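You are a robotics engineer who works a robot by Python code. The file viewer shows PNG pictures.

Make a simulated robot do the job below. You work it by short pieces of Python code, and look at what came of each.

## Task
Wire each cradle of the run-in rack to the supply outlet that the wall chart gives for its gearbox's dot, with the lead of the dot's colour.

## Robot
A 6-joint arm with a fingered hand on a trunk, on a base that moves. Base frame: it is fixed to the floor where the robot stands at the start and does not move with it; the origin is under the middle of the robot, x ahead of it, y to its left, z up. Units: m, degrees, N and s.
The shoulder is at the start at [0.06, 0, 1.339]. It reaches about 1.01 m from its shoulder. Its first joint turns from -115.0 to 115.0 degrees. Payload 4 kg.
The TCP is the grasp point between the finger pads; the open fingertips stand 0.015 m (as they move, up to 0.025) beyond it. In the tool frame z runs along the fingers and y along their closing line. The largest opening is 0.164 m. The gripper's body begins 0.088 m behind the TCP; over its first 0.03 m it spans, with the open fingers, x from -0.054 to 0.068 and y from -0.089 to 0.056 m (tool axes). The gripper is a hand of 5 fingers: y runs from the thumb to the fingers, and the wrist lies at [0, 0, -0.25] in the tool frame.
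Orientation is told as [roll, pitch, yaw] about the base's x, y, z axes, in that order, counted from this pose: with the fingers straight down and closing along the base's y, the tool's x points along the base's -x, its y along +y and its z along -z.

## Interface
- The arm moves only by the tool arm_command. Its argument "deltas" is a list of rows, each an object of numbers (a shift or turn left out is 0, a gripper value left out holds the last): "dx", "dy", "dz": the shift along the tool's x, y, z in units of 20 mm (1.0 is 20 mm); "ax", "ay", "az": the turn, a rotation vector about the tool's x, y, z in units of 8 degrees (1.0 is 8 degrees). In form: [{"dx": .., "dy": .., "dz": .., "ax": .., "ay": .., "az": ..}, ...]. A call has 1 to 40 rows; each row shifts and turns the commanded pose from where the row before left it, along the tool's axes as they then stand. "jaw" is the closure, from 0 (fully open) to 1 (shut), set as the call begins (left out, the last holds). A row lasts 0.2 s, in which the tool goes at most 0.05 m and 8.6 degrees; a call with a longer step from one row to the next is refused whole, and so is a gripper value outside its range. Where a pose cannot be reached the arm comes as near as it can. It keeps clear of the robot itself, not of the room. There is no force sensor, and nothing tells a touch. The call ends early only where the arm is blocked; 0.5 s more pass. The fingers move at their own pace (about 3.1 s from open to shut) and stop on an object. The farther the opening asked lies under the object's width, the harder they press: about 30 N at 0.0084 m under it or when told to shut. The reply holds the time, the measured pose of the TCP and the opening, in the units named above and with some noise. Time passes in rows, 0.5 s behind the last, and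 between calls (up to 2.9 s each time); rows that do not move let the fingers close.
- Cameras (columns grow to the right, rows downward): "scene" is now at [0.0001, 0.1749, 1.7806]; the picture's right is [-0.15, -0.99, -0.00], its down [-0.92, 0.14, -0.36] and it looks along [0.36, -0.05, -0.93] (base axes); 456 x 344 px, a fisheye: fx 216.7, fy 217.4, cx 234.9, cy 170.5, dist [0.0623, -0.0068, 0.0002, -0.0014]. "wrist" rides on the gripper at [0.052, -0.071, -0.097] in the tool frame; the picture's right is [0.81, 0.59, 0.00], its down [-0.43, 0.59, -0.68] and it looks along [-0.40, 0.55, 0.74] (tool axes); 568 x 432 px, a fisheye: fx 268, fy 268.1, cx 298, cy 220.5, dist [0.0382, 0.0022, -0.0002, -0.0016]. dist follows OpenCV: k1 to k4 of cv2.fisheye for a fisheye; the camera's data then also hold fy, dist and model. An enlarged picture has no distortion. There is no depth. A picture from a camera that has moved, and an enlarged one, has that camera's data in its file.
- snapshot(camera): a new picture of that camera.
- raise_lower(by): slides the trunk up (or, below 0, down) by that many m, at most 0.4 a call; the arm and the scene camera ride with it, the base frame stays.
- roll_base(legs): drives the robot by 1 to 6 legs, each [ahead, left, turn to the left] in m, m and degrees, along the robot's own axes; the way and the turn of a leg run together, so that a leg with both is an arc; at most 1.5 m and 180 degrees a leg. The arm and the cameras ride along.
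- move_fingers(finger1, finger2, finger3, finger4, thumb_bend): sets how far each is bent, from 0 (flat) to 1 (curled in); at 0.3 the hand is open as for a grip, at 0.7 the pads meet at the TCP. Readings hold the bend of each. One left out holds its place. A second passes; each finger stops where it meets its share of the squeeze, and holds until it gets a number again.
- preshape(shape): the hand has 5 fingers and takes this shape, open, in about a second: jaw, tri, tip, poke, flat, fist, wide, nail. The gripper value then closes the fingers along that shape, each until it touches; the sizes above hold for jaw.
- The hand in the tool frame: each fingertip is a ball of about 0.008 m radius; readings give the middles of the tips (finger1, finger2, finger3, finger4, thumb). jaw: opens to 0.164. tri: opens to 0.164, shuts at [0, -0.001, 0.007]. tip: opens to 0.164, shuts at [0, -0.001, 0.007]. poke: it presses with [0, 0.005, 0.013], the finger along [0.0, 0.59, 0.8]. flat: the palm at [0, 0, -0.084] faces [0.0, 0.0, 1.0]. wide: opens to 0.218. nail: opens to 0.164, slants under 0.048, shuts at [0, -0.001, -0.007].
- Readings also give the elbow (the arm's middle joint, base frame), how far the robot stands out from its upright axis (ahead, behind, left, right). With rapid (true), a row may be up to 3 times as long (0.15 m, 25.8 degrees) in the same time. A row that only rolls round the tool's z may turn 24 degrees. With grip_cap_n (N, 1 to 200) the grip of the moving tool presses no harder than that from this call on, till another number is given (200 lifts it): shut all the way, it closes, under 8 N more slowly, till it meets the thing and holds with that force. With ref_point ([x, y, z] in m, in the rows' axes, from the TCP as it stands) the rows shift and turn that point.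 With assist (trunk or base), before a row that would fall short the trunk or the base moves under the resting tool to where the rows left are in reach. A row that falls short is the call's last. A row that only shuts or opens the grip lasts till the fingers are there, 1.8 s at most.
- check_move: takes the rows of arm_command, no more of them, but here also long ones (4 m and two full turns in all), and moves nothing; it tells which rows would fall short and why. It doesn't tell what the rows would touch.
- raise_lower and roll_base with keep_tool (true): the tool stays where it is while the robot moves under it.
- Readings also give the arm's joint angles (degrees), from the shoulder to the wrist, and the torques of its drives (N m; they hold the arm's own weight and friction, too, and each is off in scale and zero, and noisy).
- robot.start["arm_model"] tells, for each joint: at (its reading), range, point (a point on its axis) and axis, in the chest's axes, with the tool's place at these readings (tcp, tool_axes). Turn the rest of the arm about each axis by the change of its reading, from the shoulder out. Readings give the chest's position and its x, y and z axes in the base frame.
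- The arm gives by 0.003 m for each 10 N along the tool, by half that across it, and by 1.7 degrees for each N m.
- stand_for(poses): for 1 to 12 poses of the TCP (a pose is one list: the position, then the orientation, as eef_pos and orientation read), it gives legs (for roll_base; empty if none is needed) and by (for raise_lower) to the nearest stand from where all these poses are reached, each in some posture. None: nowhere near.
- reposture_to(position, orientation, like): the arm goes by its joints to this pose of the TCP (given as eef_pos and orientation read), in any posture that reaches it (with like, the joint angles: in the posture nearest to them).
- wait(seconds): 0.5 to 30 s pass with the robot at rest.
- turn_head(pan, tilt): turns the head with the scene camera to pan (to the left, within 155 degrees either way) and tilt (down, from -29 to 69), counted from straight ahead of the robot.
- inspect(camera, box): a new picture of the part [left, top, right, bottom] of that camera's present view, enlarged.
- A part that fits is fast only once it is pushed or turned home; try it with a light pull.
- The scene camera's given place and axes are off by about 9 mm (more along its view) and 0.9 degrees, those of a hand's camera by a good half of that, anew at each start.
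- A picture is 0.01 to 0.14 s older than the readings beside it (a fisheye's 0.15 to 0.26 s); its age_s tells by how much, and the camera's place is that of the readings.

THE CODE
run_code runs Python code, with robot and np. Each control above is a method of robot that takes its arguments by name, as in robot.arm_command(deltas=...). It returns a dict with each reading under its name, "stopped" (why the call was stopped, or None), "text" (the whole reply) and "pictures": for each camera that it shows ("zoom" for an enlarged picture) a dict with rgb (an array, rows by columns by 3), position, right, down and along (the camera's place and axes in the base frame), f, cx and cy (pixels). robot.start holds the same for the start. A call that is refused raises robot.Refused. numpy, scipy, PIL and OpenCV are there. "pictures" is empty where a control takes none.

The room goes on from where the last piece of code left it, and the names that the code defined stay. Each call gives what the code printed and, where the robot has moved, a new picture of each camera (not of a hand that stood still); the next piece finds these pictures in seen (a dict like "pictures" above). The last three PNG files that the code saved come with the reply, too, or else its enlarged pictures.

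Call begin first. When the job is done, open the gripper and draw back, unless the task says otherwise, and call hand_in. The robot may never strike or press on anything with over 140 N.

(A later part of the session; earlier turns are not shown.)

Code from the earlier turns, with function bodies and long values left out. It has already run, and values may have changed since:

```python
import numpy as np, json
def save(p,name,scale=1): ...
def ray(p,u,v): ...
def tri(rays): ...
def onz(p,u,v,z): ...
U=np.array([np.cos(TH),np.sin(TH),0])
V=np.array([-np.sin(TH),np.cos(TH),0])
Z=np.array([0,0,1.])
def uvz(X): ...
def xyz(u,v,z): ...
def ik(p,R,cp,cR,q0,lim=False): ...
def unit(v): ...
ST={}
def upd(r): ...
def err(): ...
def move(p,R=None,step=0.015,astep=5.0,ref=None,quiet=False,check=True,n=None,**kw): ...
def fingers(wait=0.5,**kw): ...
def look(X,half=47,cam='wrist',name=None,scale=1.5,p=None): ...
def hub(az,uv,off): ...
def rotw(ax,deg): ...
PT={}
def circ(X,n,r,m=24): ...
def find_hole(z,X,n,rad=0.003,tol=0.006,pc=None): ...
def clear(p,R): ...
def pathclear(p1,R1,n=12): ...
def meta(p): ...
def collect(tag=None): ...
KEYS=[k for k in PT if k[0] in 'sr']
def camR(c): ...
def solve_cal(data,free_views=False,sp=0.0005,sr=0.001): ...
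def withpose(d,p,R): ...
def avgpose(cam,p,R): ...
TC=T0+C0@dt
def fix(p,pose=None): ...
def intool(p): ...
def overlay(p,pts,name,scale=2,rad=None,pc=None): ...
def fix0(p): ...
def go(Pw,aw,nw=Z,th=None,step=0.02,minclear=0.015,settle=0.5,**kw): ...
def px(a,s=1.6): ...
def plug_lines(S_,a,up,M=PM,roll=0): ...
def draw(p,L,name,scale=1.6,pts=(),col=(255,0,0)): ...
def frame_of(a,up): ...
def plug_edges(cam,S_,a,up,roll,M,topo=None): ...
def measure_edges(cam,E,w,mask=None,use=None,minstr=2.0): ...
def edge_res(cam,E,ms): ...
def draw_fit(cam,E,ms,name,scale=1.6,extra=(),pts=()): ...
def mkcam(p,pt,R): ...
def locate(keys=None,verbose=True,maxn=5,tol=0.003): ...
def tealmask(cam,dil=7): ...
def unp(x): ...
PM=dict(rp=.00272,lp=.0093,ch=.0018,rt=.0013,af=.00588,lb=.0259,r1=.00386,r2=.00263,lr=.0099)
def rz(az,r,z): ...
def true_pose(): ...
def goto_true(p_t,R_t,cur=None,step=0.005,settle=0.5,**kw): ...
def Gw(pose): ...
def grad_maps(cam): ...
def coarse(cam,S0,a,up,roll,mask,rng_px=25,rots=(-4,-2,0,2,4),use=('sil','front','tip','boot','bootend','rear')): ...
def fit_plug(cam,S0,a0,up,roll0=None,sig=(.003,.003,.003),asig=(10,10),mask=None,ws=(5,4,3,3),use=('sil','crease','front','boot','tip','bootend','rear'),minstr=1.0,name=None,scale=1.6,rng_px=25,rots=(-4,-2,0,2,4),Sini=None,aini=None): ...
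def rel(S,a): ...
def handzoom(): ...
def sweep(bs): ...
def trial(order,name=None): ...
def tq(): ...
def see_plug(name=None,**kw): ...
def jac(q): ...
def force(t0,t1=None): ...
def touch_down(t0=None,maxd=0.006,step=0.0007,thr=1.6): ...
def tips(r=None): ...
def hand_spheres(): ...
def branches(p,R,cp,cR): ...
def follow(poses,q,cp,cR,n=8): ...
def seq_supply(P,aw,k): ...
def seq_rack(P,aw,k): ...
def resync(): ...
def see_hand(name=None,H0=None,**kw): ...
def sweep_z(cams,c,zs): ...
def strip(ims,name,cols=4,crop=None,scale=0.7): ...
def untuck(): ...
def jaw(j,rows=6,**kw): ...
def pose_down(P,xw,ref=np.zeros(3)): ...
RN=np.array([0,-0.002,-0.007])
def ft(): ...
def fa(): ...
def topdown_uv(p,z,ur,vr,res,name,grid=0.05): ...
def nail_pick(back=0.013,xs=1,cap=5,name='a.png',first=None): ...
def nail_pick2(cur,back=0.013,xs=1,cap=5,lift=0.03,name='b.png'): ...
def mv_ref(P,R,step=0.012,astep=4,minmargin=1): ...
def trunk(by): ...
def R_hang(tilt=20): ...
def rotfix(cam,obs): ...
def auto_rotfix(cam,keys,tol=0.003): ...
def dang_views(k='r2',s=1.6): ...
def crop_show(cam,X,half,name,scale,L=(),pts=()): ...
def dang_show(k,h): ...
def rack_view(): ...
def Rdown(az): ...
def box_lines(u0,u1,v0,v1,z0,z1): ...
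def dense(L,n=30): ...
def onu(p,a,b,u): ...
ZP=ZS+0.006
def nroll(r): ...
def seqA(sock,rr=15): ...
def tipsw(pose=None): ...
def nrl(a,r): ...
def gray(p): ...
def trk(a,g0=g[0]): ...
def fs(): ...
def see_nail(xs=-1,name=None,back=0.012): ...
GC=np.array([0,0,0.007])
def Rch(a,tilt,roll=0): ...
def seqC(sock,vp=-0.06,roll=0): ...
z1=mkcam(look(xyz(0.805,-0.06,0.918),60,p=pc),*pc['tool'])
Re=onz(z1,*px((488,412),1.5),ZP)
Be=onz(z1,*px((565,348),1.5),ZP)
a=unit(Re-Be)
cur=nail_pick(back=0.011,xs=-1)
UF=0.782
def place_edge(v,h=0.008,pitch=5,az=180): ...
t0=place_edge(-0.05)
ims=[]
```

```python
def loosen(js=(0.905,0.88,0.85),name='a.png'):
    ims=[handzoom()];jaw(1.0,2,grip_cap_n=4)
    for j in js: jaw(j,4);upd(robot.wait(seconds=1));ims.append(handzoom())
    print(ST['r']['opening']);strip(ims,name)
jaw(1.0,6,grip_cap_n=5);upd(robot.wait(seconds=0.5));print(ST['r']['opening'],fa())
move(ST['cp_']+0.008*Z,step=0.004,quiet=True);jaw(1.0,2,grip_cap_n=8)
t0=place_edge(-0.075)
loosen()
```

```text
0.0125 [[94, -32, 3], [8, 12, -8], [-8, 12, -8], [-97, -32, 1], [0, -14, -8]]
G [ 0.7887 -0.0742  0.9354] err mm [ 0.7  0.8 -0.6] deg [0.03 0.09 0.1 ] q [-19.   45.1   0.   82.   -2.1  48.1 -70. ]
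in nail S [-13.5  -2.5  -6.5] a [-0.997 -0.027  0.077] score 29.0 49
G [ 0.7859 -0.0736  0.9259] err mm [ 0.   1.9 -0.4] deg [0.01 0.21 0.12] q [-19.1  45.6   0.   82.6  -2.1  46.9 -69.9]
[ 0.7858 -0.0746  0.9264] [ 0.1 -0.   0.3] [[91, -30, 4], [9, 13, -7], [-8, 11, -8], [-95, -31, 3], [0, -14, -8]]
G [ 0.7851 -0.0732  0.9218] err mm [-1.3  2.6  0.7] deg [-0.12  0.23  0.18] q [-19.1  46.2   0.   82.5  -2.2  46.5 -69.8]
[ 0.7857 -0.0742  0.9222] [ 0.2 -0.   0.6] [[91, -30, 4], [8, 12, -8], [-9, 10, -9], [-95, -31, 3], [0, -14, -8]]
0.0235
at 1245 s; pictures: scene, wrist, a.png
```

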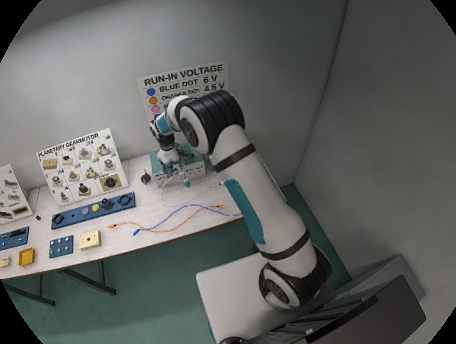

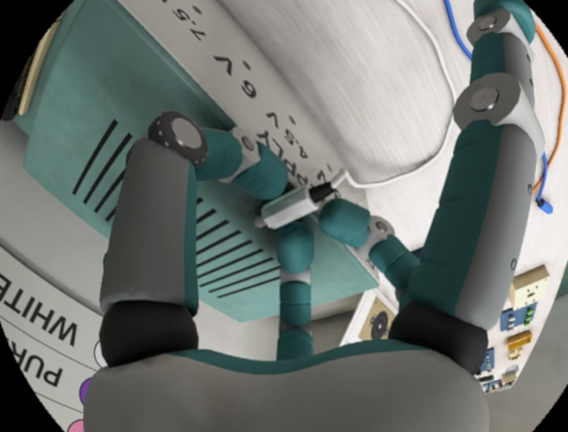

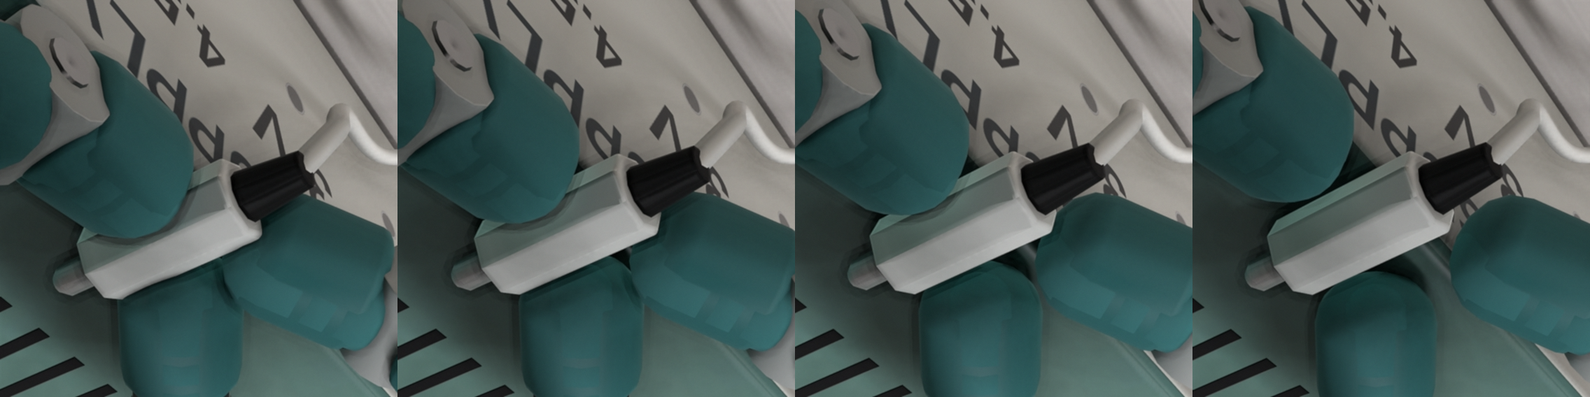

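```python
move(ST['cp_']+0.006*Z,step=0.002,quiet=True);move(ST['cp_']+0.012*Z,step=0.006,quiet=True);upd(robot.wait(seconds=1))
PL=dict(S=xyz(0.7995,-0.075,ZP),a=U.copy(),roll=None);cur=see_plug('a.png')
move(ST['cp_']+0.05*Z,step=0.012,quiet=True)
mv_ref(xyz(0.72,-0.075,1.0),Rdown(180),step=0.015)
upd(robot.preshape(shape='tri'));jaw(0.75,12,grip_cap_n=200);G=GC.copy()
R1=Rch(U,45);P1=xyz(0.72,-0.075,1.0)
for dz in (0,-0.05,-0.1,-0.15):
    cp=ST['cp']+dz*Z;q,e=ik(ST['cp_'],ST['cR_'],cp,ST['cR'],ST['q'])
    print(dz,follow([(ST['cp_'],ST['cR_']),(P1-R1@G,R1),(xyz(0.76,-0.075,0.93)-Rch(U,30)@G,Rch(U,30))],q,cp,ST['cR'],n=12))
```

```text
plug [ 0.8009 -0.0742  0.9185] [ 1.     -0.0018  0.0041] score 50.1 82 [ 0.94  0.76 -0.33] [0.2 0.1]
G [ 0.7213 -0.073   1.0002] err mm [1.3 2.  0.2] deg [-0.03 -0.09  0.1 ] q [-20.6  33.2   0.   91.8  -0.1  54.7 -69.7]
0 (np.float64(19.989237615642054), np.float64(20.679697652523515), array([-20.3154,  33.0448,   0.    ,  92.1211,   0.1104,  54.7121, -70.1417]), array([ -28.8002,   36.9097,    0.    ,  124.2501, -143.7453,   44.0996,  -12.5854]))
-0.05 (np.float64(19.807054921006184), np.float64(19.573524835684076), array([-20.3074,  29.322 ,   0.    ,  90.156 ,   0.1036,  60.4   , -70.137 ]), array([ -28.7926,   29.081 ,    0.    ,  126.141 , -139.6261,   39.4342,  -18.1094]))
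-0.1 (np.float64(14.610584430622907), np.float64(20.61980547456851), array([-20.2995,  26.3364,   0.    ,  87.1522,   0.0983,  66.3894, -70.1331]), array([ -28.7854,   21.661 ,    0.    ,  126.9578, -133.611 ,   34.6233,  -25.6396]))
-0.15 (np.float64(8.340627000926943), np.float64(21.767571108459766), array([-20.2915,  24.1581,   0.    ,  83.0606,   0.0944,  72.6594, -70.1297]), array([ -28.7787,   14.8637,    0.    ,  126.6795, -124.9586,   30.1237,  -35.8733]))
at 1256 s; pictures: scene, wrist, a.png
```

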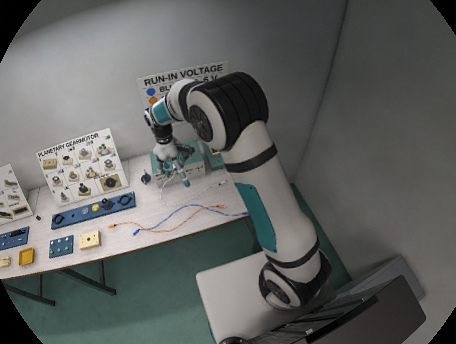

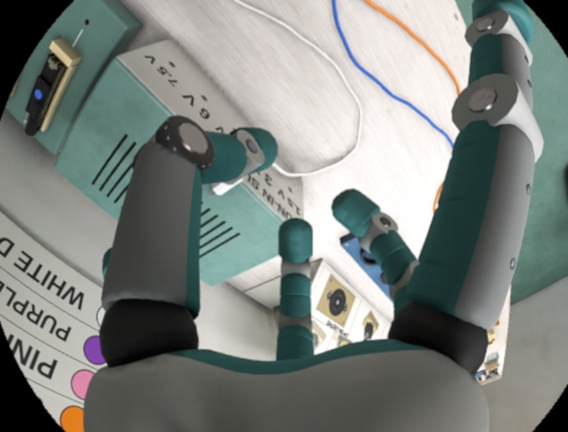

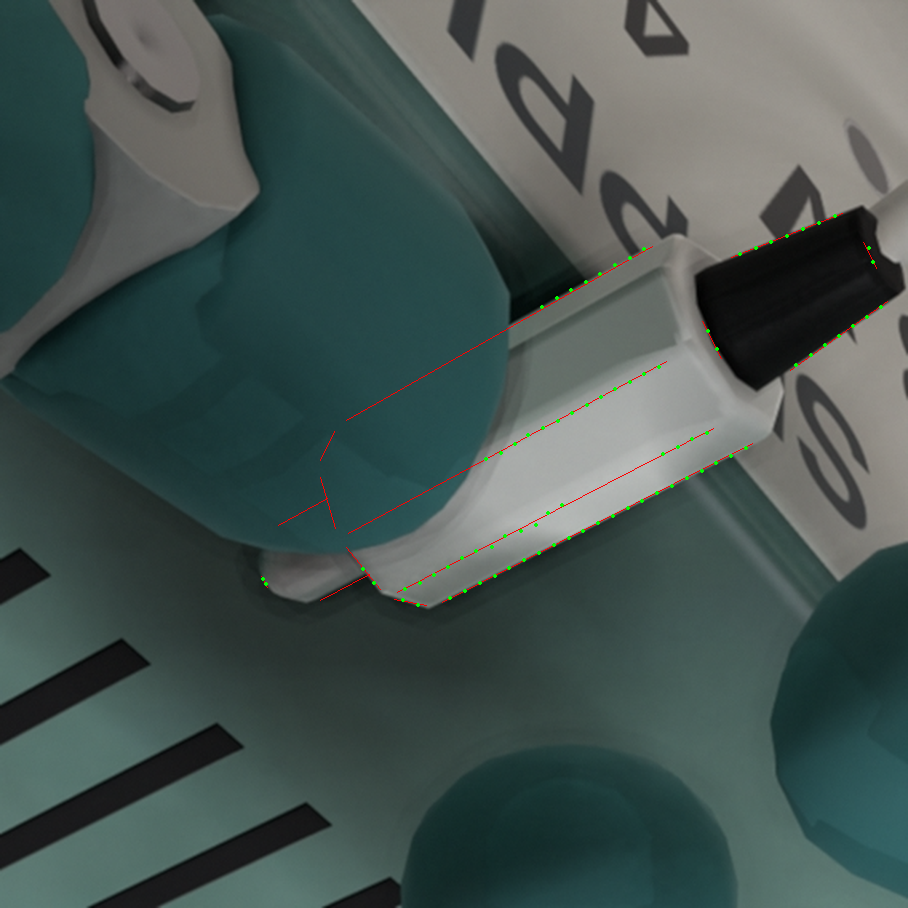

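```python
def trunk_keep(by):
    r=upd(robot.raise_lower(by=by,keep_tool=True));print('trunk',ST['cp'][2].round(3),[e.round(1) for e in err()],ST['q'],uvz(r['elbow']));resync()
mv_ref(P1,R1,step=0.015,astep=5)
trunk_keep(-0.15)
RC=Rch(U,30)
mv_ref(xyz(0.73,-0.075,0.945),RC,step=0.012);upd(robot.wait(seconds=0.5))
pc=locate();overlay(pc,[PT[k] for k in KEYS[:5]]+[PL['S']],'a.png',1.6)
z=robot.inspect(camera='scene',box=[140,130,220,210])['pictures']['zoom'];save(z,'b.png',2)
```

```text
G [ 0.7201 -0.0732  1.0009] err mm [0.2 1.8 1. ] deg [0.07 0.19 0.3 ] q [ -29.    18.7    0.   126.3 -107.3   20.5  -50.7]
trunk 1.021 [array([0.6, 1.7, 1.5]), array([-0. ,  0.2,  0.2])] [ -29.     2.4    0.   120.6  -52.7   24.8 -109. ] [ 0.2181 -0.2464  1.3734]
G [ 0.7294 -0.0742  0.9435] err mm [-0.6  0.8 -1.5] deg [-0.13 -0.06 -0.2 ] q [ -31.4   10.1    0.   130.7 -119.7   31.4  -39.4]
locate ['s1', 's3', 's4', 's5'] corr mm [-0.25 -1.09  0.15] deg [ 0.013 -0.003 -0.042] res 0.5
at 1265 s; pictures: scene, wrist, a.png, b.png
```

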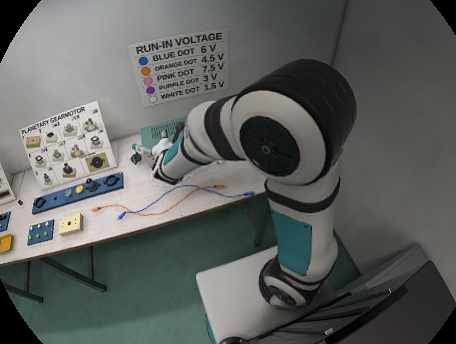

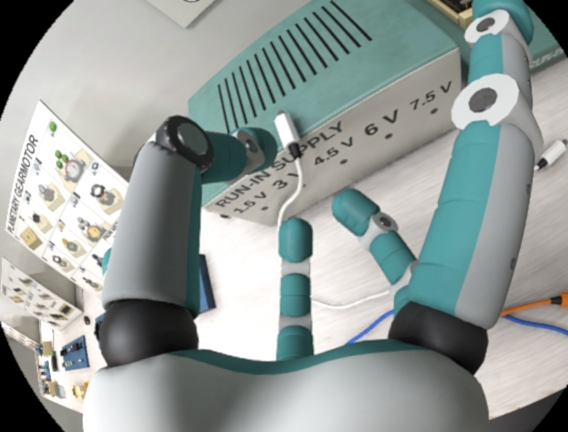

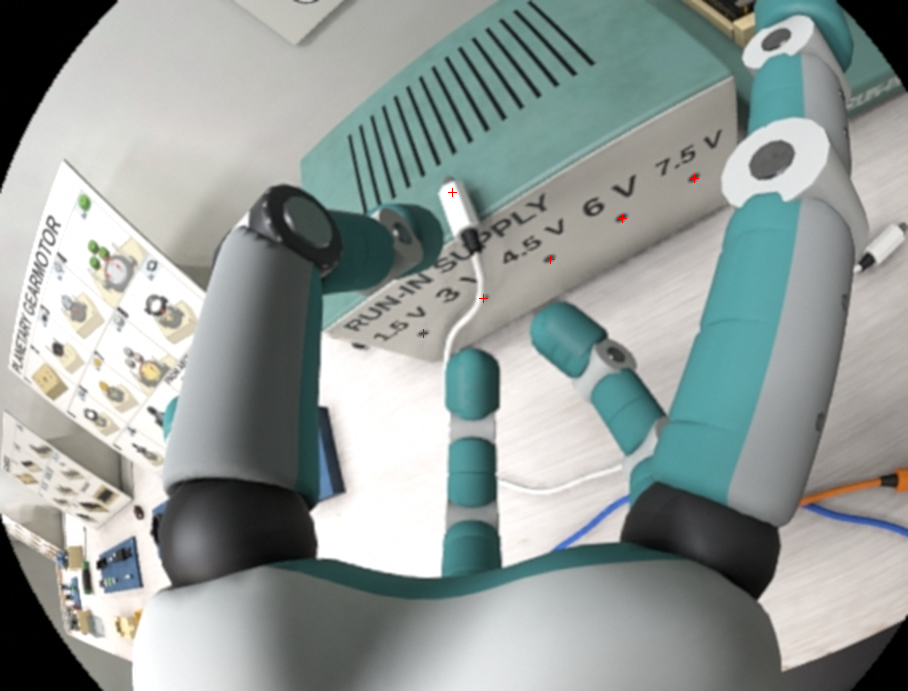

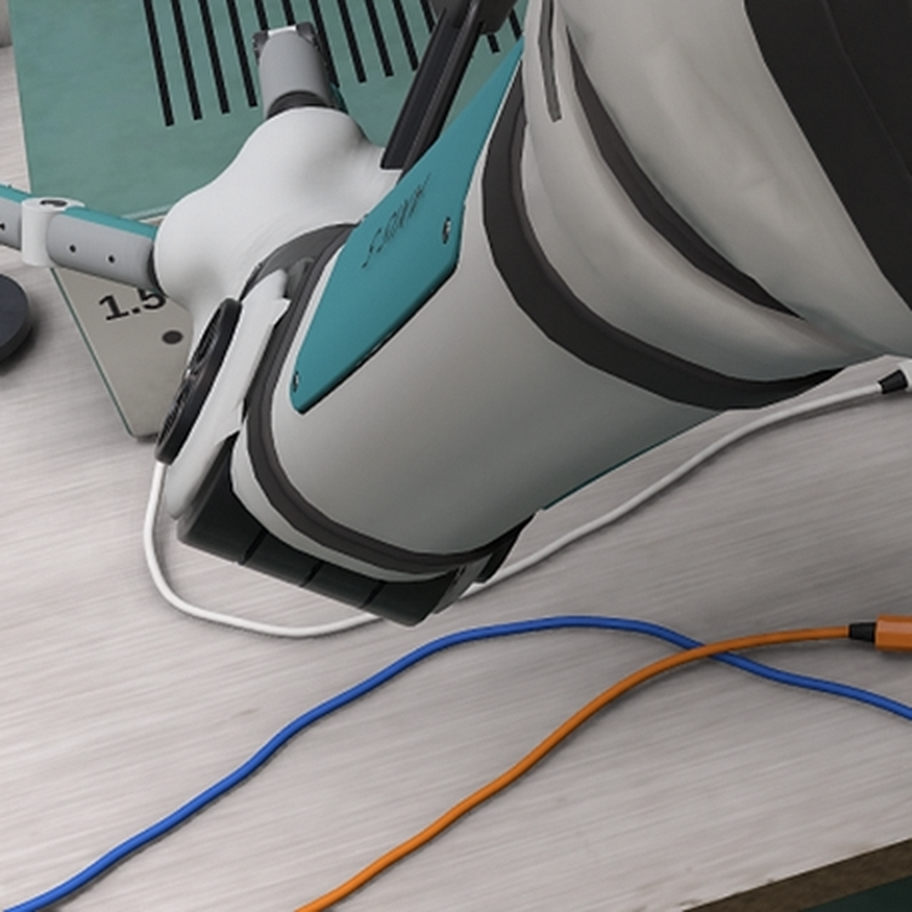

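```python
Xc=xyz(0.762,-0.07,0.895)
zA=mkcam(look(Xc,60,p=pc),*pc['tool']);save(zA,'a.png',1.5)
mv_ref(xyz(0.73,-0.13,0.945),RC,step=0.012);upd(robot.wait(seconds=0.5))
pc=locate();zB=mkcam(look(Xc,60,p=pc),*pc['tool']);save(zB,'b.png',1.5)
```

```text
G [ 0.7295 -0.1315  0.9436] err mm [-0.5 -1.4 -1.4] deg [-0.13 -0.06 -0.2 ] q [ -23.7    6.8    0.   135.1 -132.5   28.2  -31.7]
locate ['s1', 's2', 's3', 's4', 's5'] corr mm [-0.27 -0.63 -0.62] deg [-0.015  0.014  0.021] res 0.4
at 1267 s; pictures: scene, wrist, a.png, b.png
```

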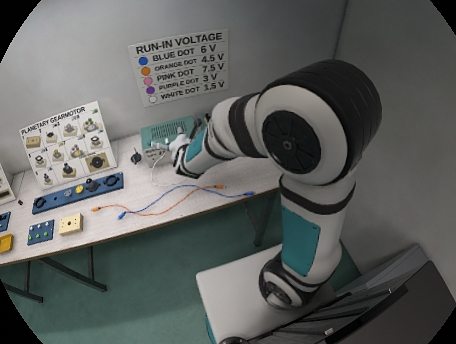

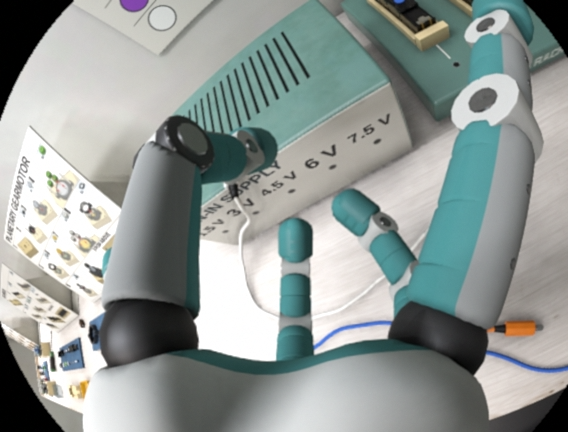

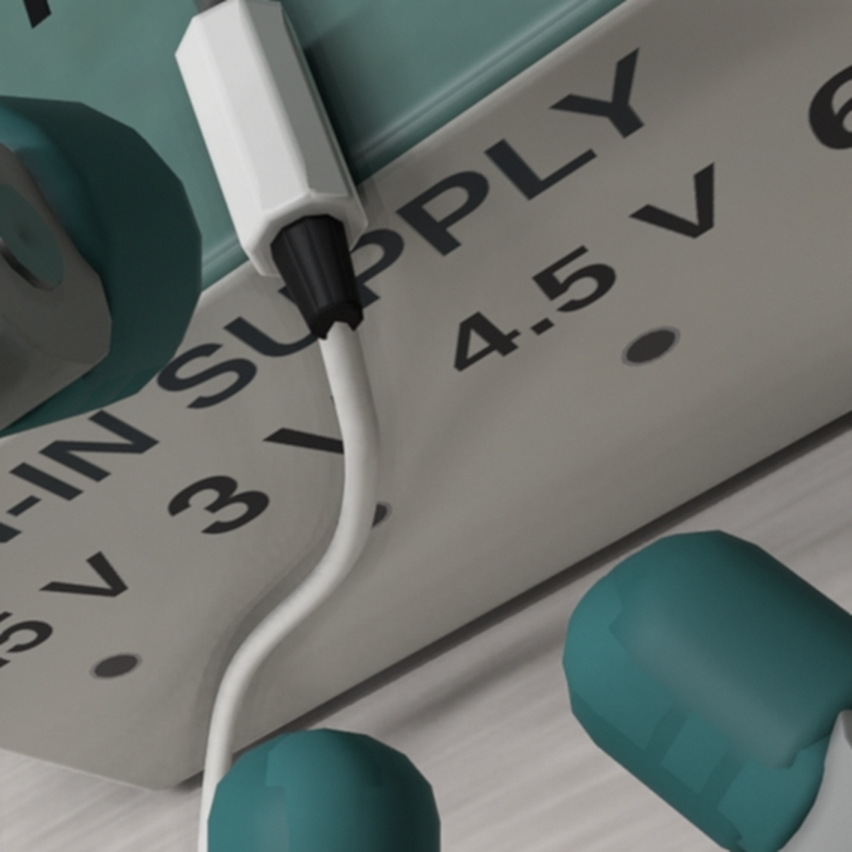

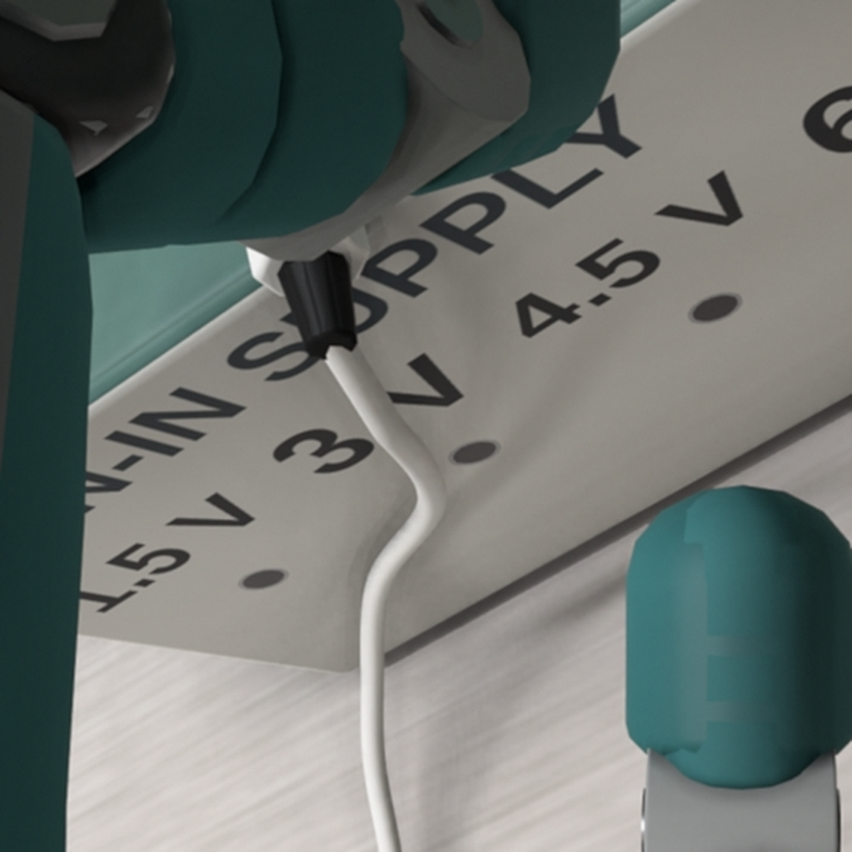

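```python
def tri_curve(zA,A,zB,B,s=1.5):
    B=np.array(B,float);t=np.linspace(0,len(B)-1,400);Bd=np.stack([np.interp(t,np.arange(len(B)),B[:,i]) for i in (0,1)],1);out=[]
    for a in A:
        ra=ray(zA,*px(a,s));res=[tri([ra,ray(zB,*px(b,s))]) for b in Bd];i=np.argmin([r[1][0] for r in res]);out.append(res[i][0]);print(a,Bd[i].round(0),(uvz(res[i][0])*1000).round(1),round(res[i][1][0]*1000,2))
    return out
tri_curve(zA,[(341,326),(352,390),(362,440),(362,490),(350,545),(320,590),(275,630),(238,675),(220,740)],zB,[(337,348),(365,392),(392,435),(418,468),(430,505),(410,540),(380,575),(372,620),(372,740),(388,850)]);
mv_ref(xyz(0.745,-0.074,0.935),RC,step=0.012);upd(robot.wait(seconds=0.5));pc=locate()
z=mkcam(look(PL['S']-0.012*U,45,p=pc),*pc['tool']);F=fit_plug(z,PL['S'],PL['a'],Z,None,name='a.png',sig=(.002,.0005,.002),asig=(1,5),rng_px=35);print(uvz(F['S']),uvz(F['a']),F['score'],F['n'])
```

```text
(341, 326) [337. 348.] [764.6 -74.7 918.2] 0.02
(352, 390) [366. 394.] [763.8 -70.2 909.1] 0.01
(362, 440) [389. 430.] [762.7 -66.6 901.7] 0.01
(362, 490) [413. 461.] [764.7 -60.  889.5] 0.02
(350, 545) [427. 497.] [767.2 -50.6 875.3] 0.02
(320, 590) [416. 529.] [768.8 -40.9 866.3] 0.01
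(275, 630) [400. 552.] [775.2 -25.6 851. ] 0.01
(238, 675) [378. 586.] [776.4 -13.4 842.4] 0.03
(220, 740) [372. 641.] [773.1  -2.  832.7] 0.02
G [ 0.7448 -0.0749  0.9342] err mm [-0.2 -0.8 -0.8] deg [-0.22 -0.03 -0.3 ] q [ -30.4   13.     0.   128.6 -122.1   31.3  -37.6]
locate ['s1', 's3', 's4', 's5'] corr mm [-0.39 -1.05  0.48] deg [-0.005  0.003  0.012] res 0.5
[ 0.8008 -0.075   0.919 ] [ 1.     -0.0056 -0.0008] 43.8 67
at 1269 s; pictures: scene, wrist, a.png
```

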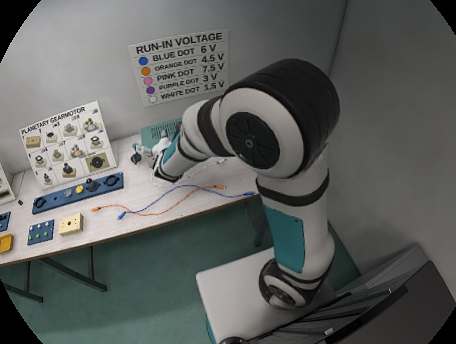

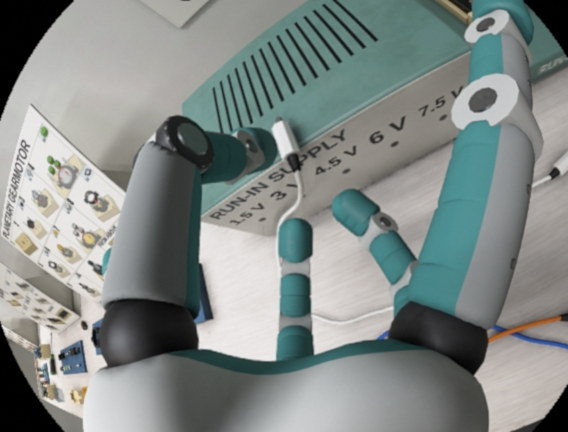

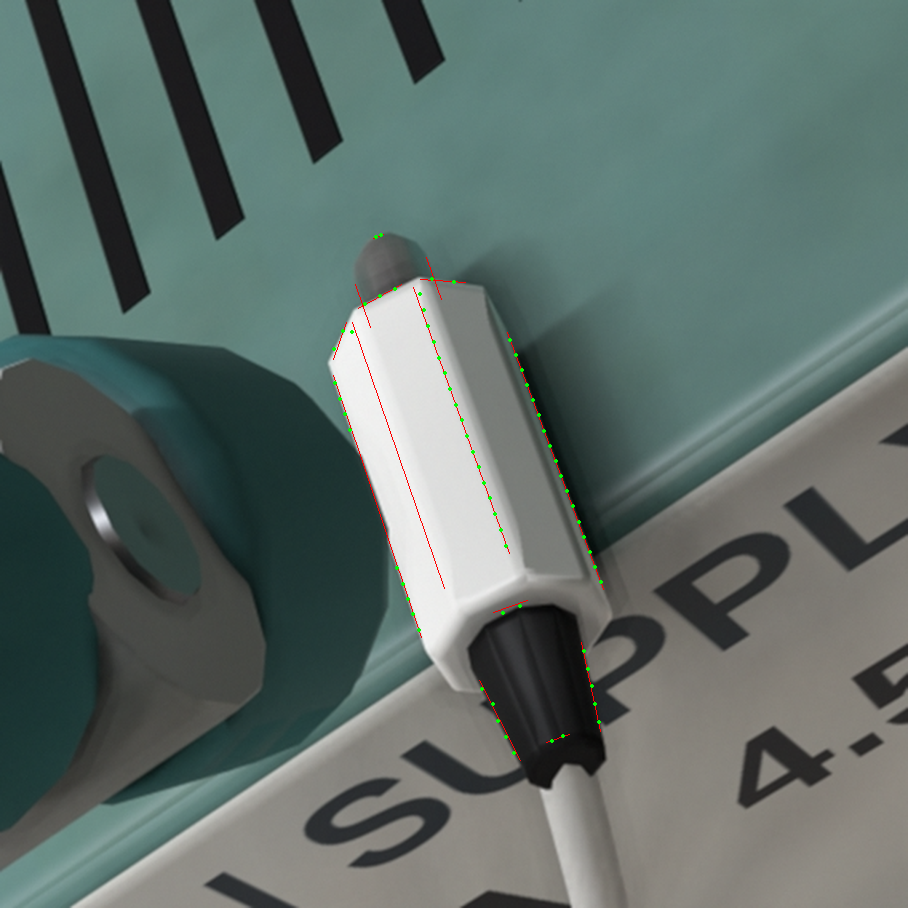

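```python
PL=dict(S=F['S'].copy(),a=unit([F['a'][0],F['a'][1],0]),roll=F['roll']);vP=(PL['S']-0.02*PL['a'])@V
HB=[225,100,365,240]
RC=Rch(U,40);jaw(0.66,4)
def ltrue(): locate(verbose=False);return ST['true']
def gt(P,R,step=0.004,cur=None):
    goto_true(P-R@G,R,ltrue() if cur is None else cur,step=step,quiet=True,ref=G);cur=ltrue();print('ring',(uvz(Gw(cur))*1000).round(1),'want',(uvz(P)*1000).round(1));return cur
def tipw(cur): return [(uvz(cur[0]+cur[1]@np.array(ST['r']['fingertips'][i]))*1000).round(1).tolist() for i in (1,2,4)]
mv_ref(xyz(0.755,vP+0.005,0.928),RC,step=0.008)
ims=[]
cur=gt(xyz(0.7775,vP+0.005,0.920),RC);t0=tq();ims.append(handzoom());print(tipw(cur))
jaw(0.78,4);ims.append(handzoom());print(tipw(cur),force(t0).round(1))
cur=gt(xyz(0.7795,vP+0.002,0.9195),RC,cur=cur)
jaw(0.84,4);ims.append(handzoom());print(tipw(cur),force(t0).round(1))
strip(ims,'a.png',cols=3,scale=0.9)
```

```text
G [ 0.7537 -0.0705  0.9257] err mm [-1.3 -0.6 -2.3] deg [-0.32 -0.31 -0.3 ] q [-28.4  13.8   0.  121.9 -96.   21.6 -64.8]
ring [777.6 -69.7 919. ] want [777.5 -69.9 920. ]
[[758.4, -90.9, 898.4], [759.0, -48.7, 897.0], [800.7, -70.2, 945.9]]
[[763.6, -84.8, 902.9], [764.4, -55.3, 903.3], [794.5, -69.7, 939.4]] [ 0.1  0.  -0.3]
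ring [779.5 -72.7 919.6] want [779.5 -72.9 919.5]
[[767.8, -85.0, 907.5], [768.6, -60.4, 907.1], [792.9, -72.1, 935.7]] [ 0.7  0.2 -0.4]
at 1278 s; pictures: scene, wrist, a.png
```

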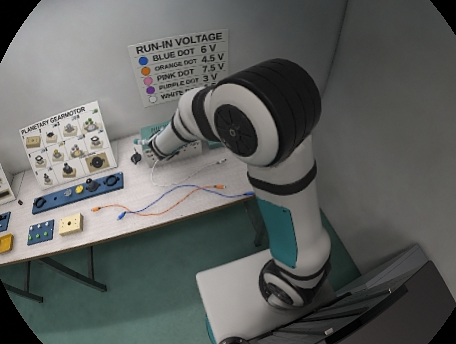

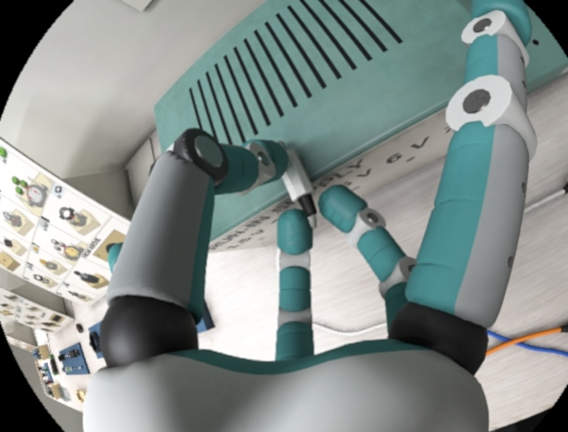

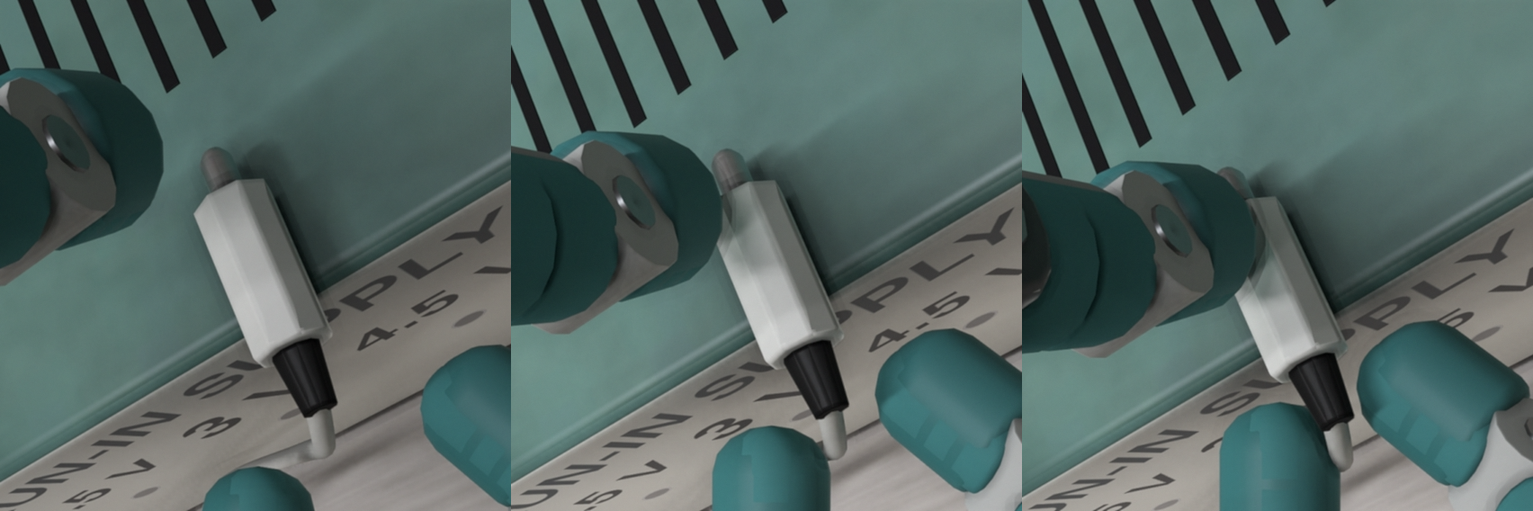

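```python
ims=[]
cur=gt(xyz(0.7812,vP,0.9195),RC,cur=cur)
jaw(0.875,4);ims.append(handzoom());print(tipw(cur),force(t0).round(1))
jaw(1.0,3,grip_cap_n=4);ims.append(handzoom());print(ST['r']['opening'],tipw(cur),force(t0).round(1))
upd(robot.wait(seconds=0.7));ims.append(handzoom());print(ST['r']['opening'],tipw(cur),force(t0).round(1),fa())
strip(ims,'a.png',cols=3,scale=0.9)
```

```text
ring [780.9 -74.6 920.1] want [781.2 -74.9 919.5]
[[771.5, -85.1, 907.9], [770.1, -63.2, 909.3], [792.1, -75.0, 933.6]] [ 0.8  0.2 -0.6]
0.0106 [[772.4, -83.1, 911.4], [774.3, -68.2, 912.8], [788.9, -74.4, 930.1]] [-0.8  0.7  0.8]
0.0106 [[772.4, -83.1, 911.4], [774.3, -68.2, 912.8], [788.9, -74.4, 930.1]] [-0.9  0.8  0.6] [[100, -32, 0], [8, 12, 6], [-6, 10, 7], [-98, -32, -1], [0, -13, 7]]
at 1283 s; pictures: scene, wrist, a.png
```

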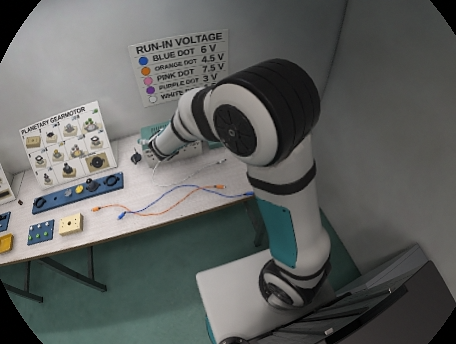

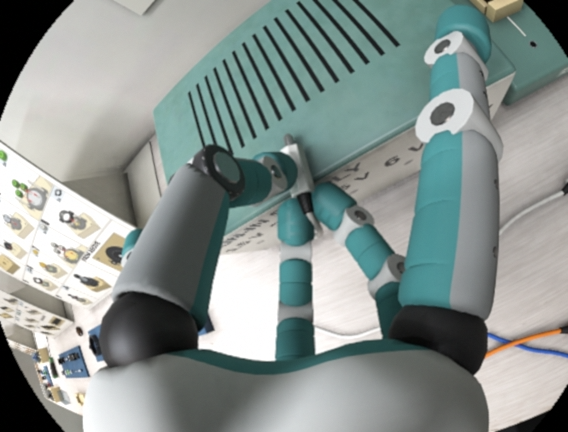

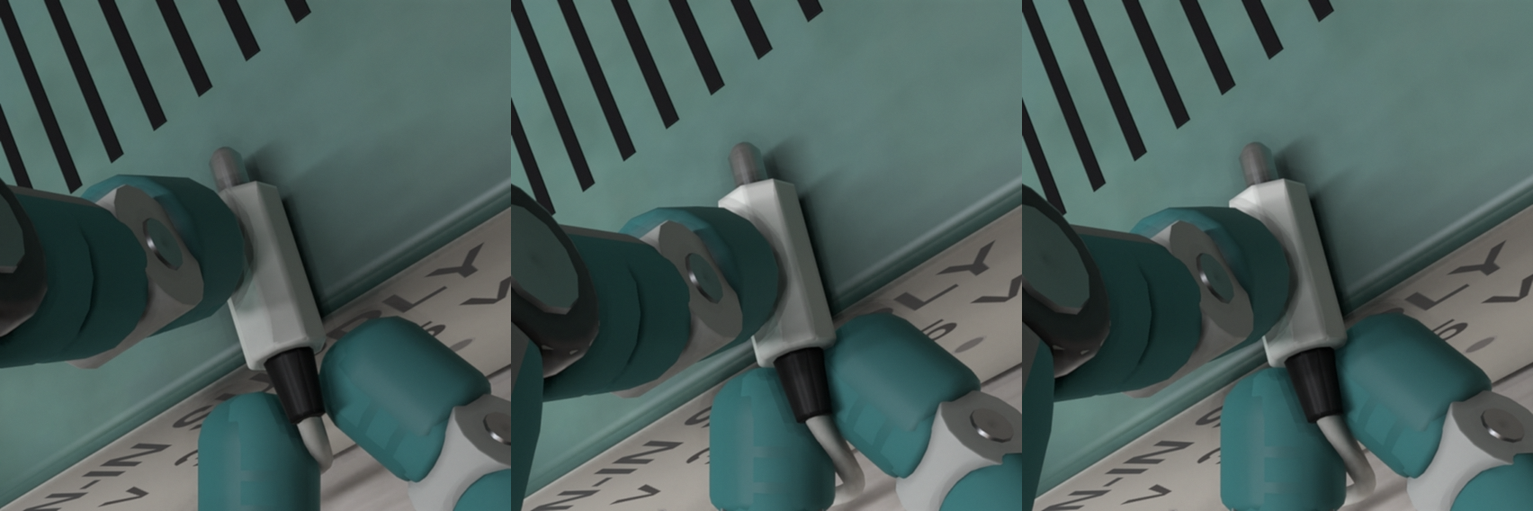

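```python
ims=[]
for d in (0.003,0.005,0.007):
    move(ST['cp_']+d*Z,step=0.003,quiet=True);ims.append(handzoom());print(ST['r']['opening'],ft(),force(t0).round(1))
upd(robot.wait(seconds=1));ims.append(handzoom());print(ST['r']['opening'],ft(),force(t0).round(1))
strip(ims,'a.png',cols=4,scale=0.7)
```

```text
0.0107 [[8.5, 12.1, 6.1], [-6.7, 8.9, 4.6], [0.4, -11.3, 6.7]] [-1.5 -0.2  0.7]
0.0106 [[8.5, 12.1, 6.1], [-6.7, 8.9, 4.6], [0.4, -11.3, 6.7]] [ 1.   0.2 -1.2]
0.0106 [[8.5, 12.1, 6.1], [-6.7, 8.9, 4.6], [0.4, -11.3, 6.7]] [-0.3 -0.1 -0.2]
0.0106 [[8.5, 12.1, 6.1], [-6.7, 8.9, 4.6], [0.4, -11.3, 6.7]] [-0.3 -0.3 -0.1]
at 1287 s; pictures: scene, wrist, a.png
```

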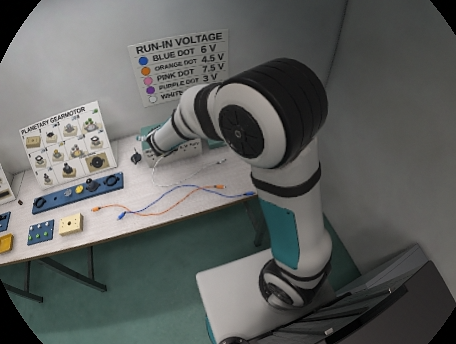

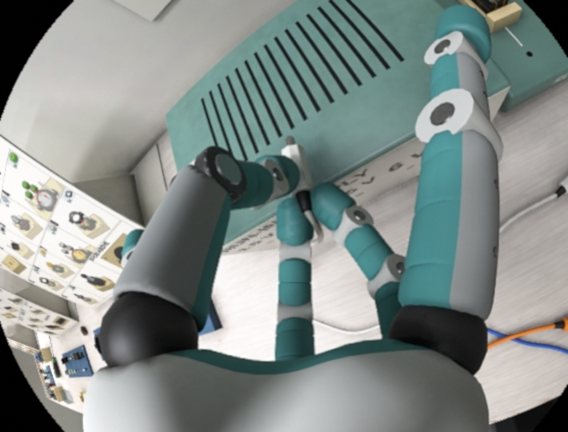

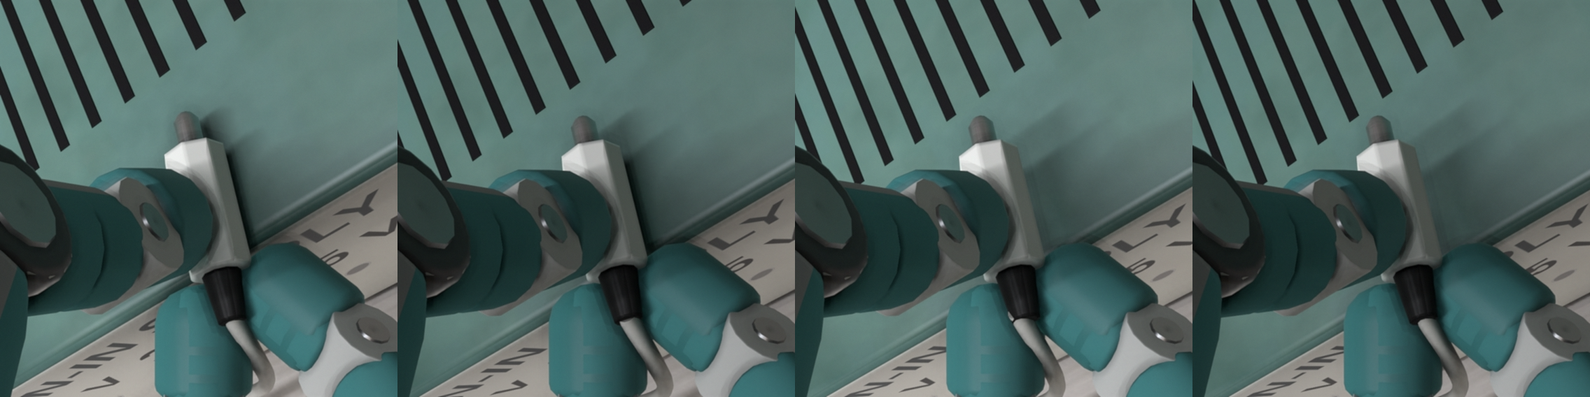

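```python
def see_ch(name=None,H0=None,**kw):
    z2=intool(handzoom());k=dict(sig=(.003,.002,.001),asig=(8,8),rng_px=40,rots=(-9,-6,-3,0,3,6,9));k.update(kw)
    if H0 is None:
        a=np.array([0,-np.sin(np.radians(35)),np.cos(np.radians(35))]);H0=dict(S=GC+0.02*a,a=a,roll=None)
    a=H0['a'];n=unit(np.array([0,-1.,0])-a*(-a[1]))
    H=fit_plug(z2,H0['S'],a,n,H0['roll'],name=name,**k);a=H['a'];d=H['S']-GC;n=unit(np.array([0,-1.,0])-a*(-a[1]))
    print('in chuck: shoulder ahead %.1f up %.1f x %.1f'%(d@a*1000,d@n*1000,d@np.cross(a,n)*1000),'pitch %.1f yaw %.1f'%(np.degrees(np.arctan2(-a[1],a[2])),np.degrees(np.arcsin(a[0]))),'roll %.0f'%np.degrees(H['roll']),'score',H['score'],H['n']);return H
mv_ref(xyz(0.745,-0.06,0.935),RC,step=0.008);upd(robot.wait(seconds=0.5))
H=see_ch('a.png')
z=robot.inspect(camera='scene',box=[130,125,190,185])['pictures']['zoom'];save(z,'b.png',2)
```

```text
G [ 0.7453 -0.0602  0.9333] err mm [ 0.2 -0.2 -1.7] deg [-0.23 -0.34 -0.4 ] q [-30.1  12.5   0.  122.2 -92.3  22.6 -67.3]
in chuck: shoulder ahead 25.5 up -2.8 x 2.6 pitch 32.6 yaw 7.0 roll -15 score 23.6 47
at 1289 s; pictures: scene, wrist, a.png, b.png
```

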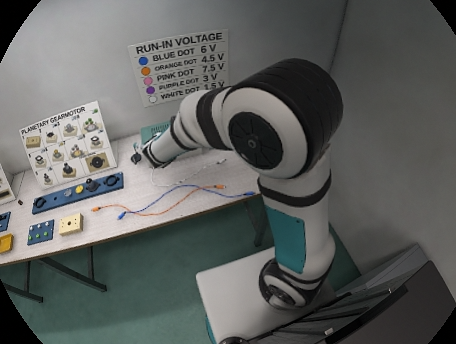

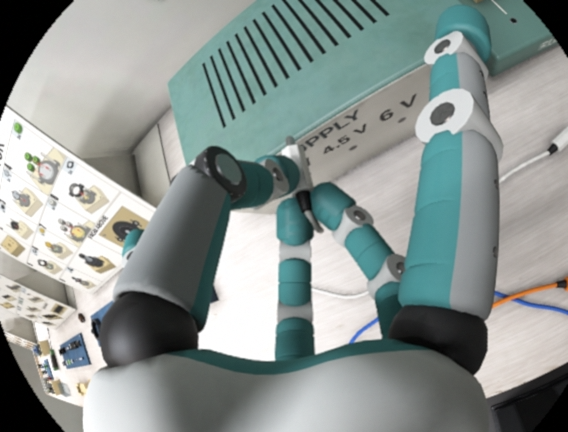

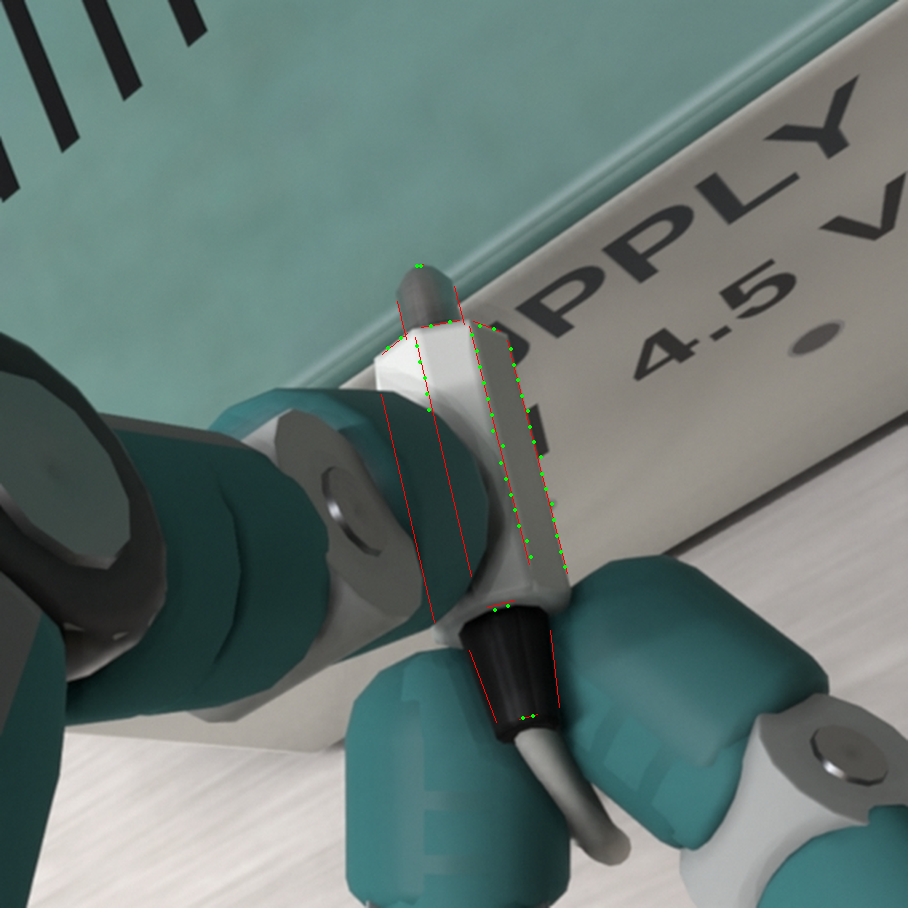

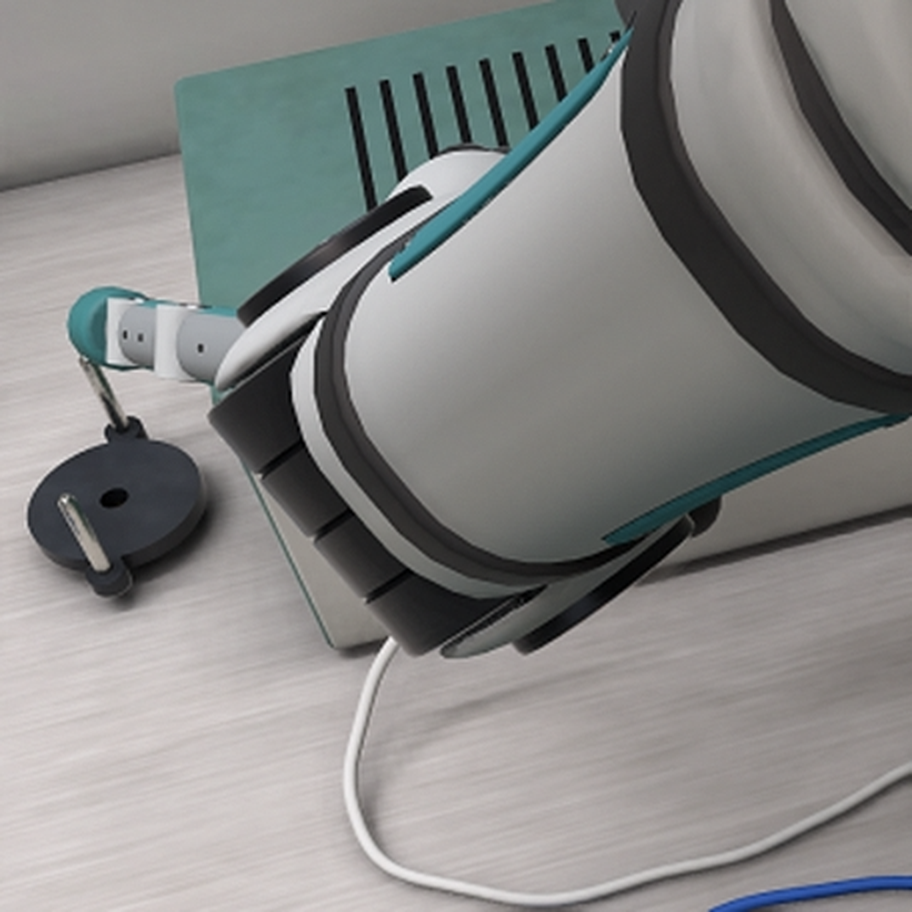

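```python
z2=intool(handzoom());print({k:z2[k] for k in ('f','cx','cy')},TC,(H['S']*1000).round(1),H['a'].round(3))
def ach(p,y=0): 
    a=np.array([np.sin(np.radians(y)),-np.sin(np.radians(p))*np.cos(np.radians(y)),np.cos(np.radians(p))*np.cos(np.radians(y))]);return a,unit(np.array([0,-1.,0])-a*(-a[1]))
a,n=ach(40);S0=GC+0.0199*a-0.0012*n
draw(z2,plug_lines(S0,a,n),'a.png',1.6)
for p0 in (25,32,40):
    a,n=ach(p0,3);see_ch(H0=dict(S=GC+0.02*a-0.0015*n,a=a,roll=None))
```

```text
{'f': 999.5, 'cx': 296.7, 'cy': 491.4} [ 0.0489 -0.066  -0.1037] [  5.9 -11.3  29.5] [ 0.122 -0.534  0.837]
in chuck: shoulder ahead 18.9 up 0.0 x -0.3 pitch 28.4 yaw 1.2 roll -7 score 14.6 30
in chuck: shoulder ahead 26.1 up -4.0 x 1.9 pitch 33.6 yaw 7.5 roll -8 score 25.8 46
in chuck: shoulder ahead 24.7 up -1.6 x 3.2 pitch 32.7 yaw 7.1 roll -13 score 24.5 47
at 1289 s; pictures: a.png
```

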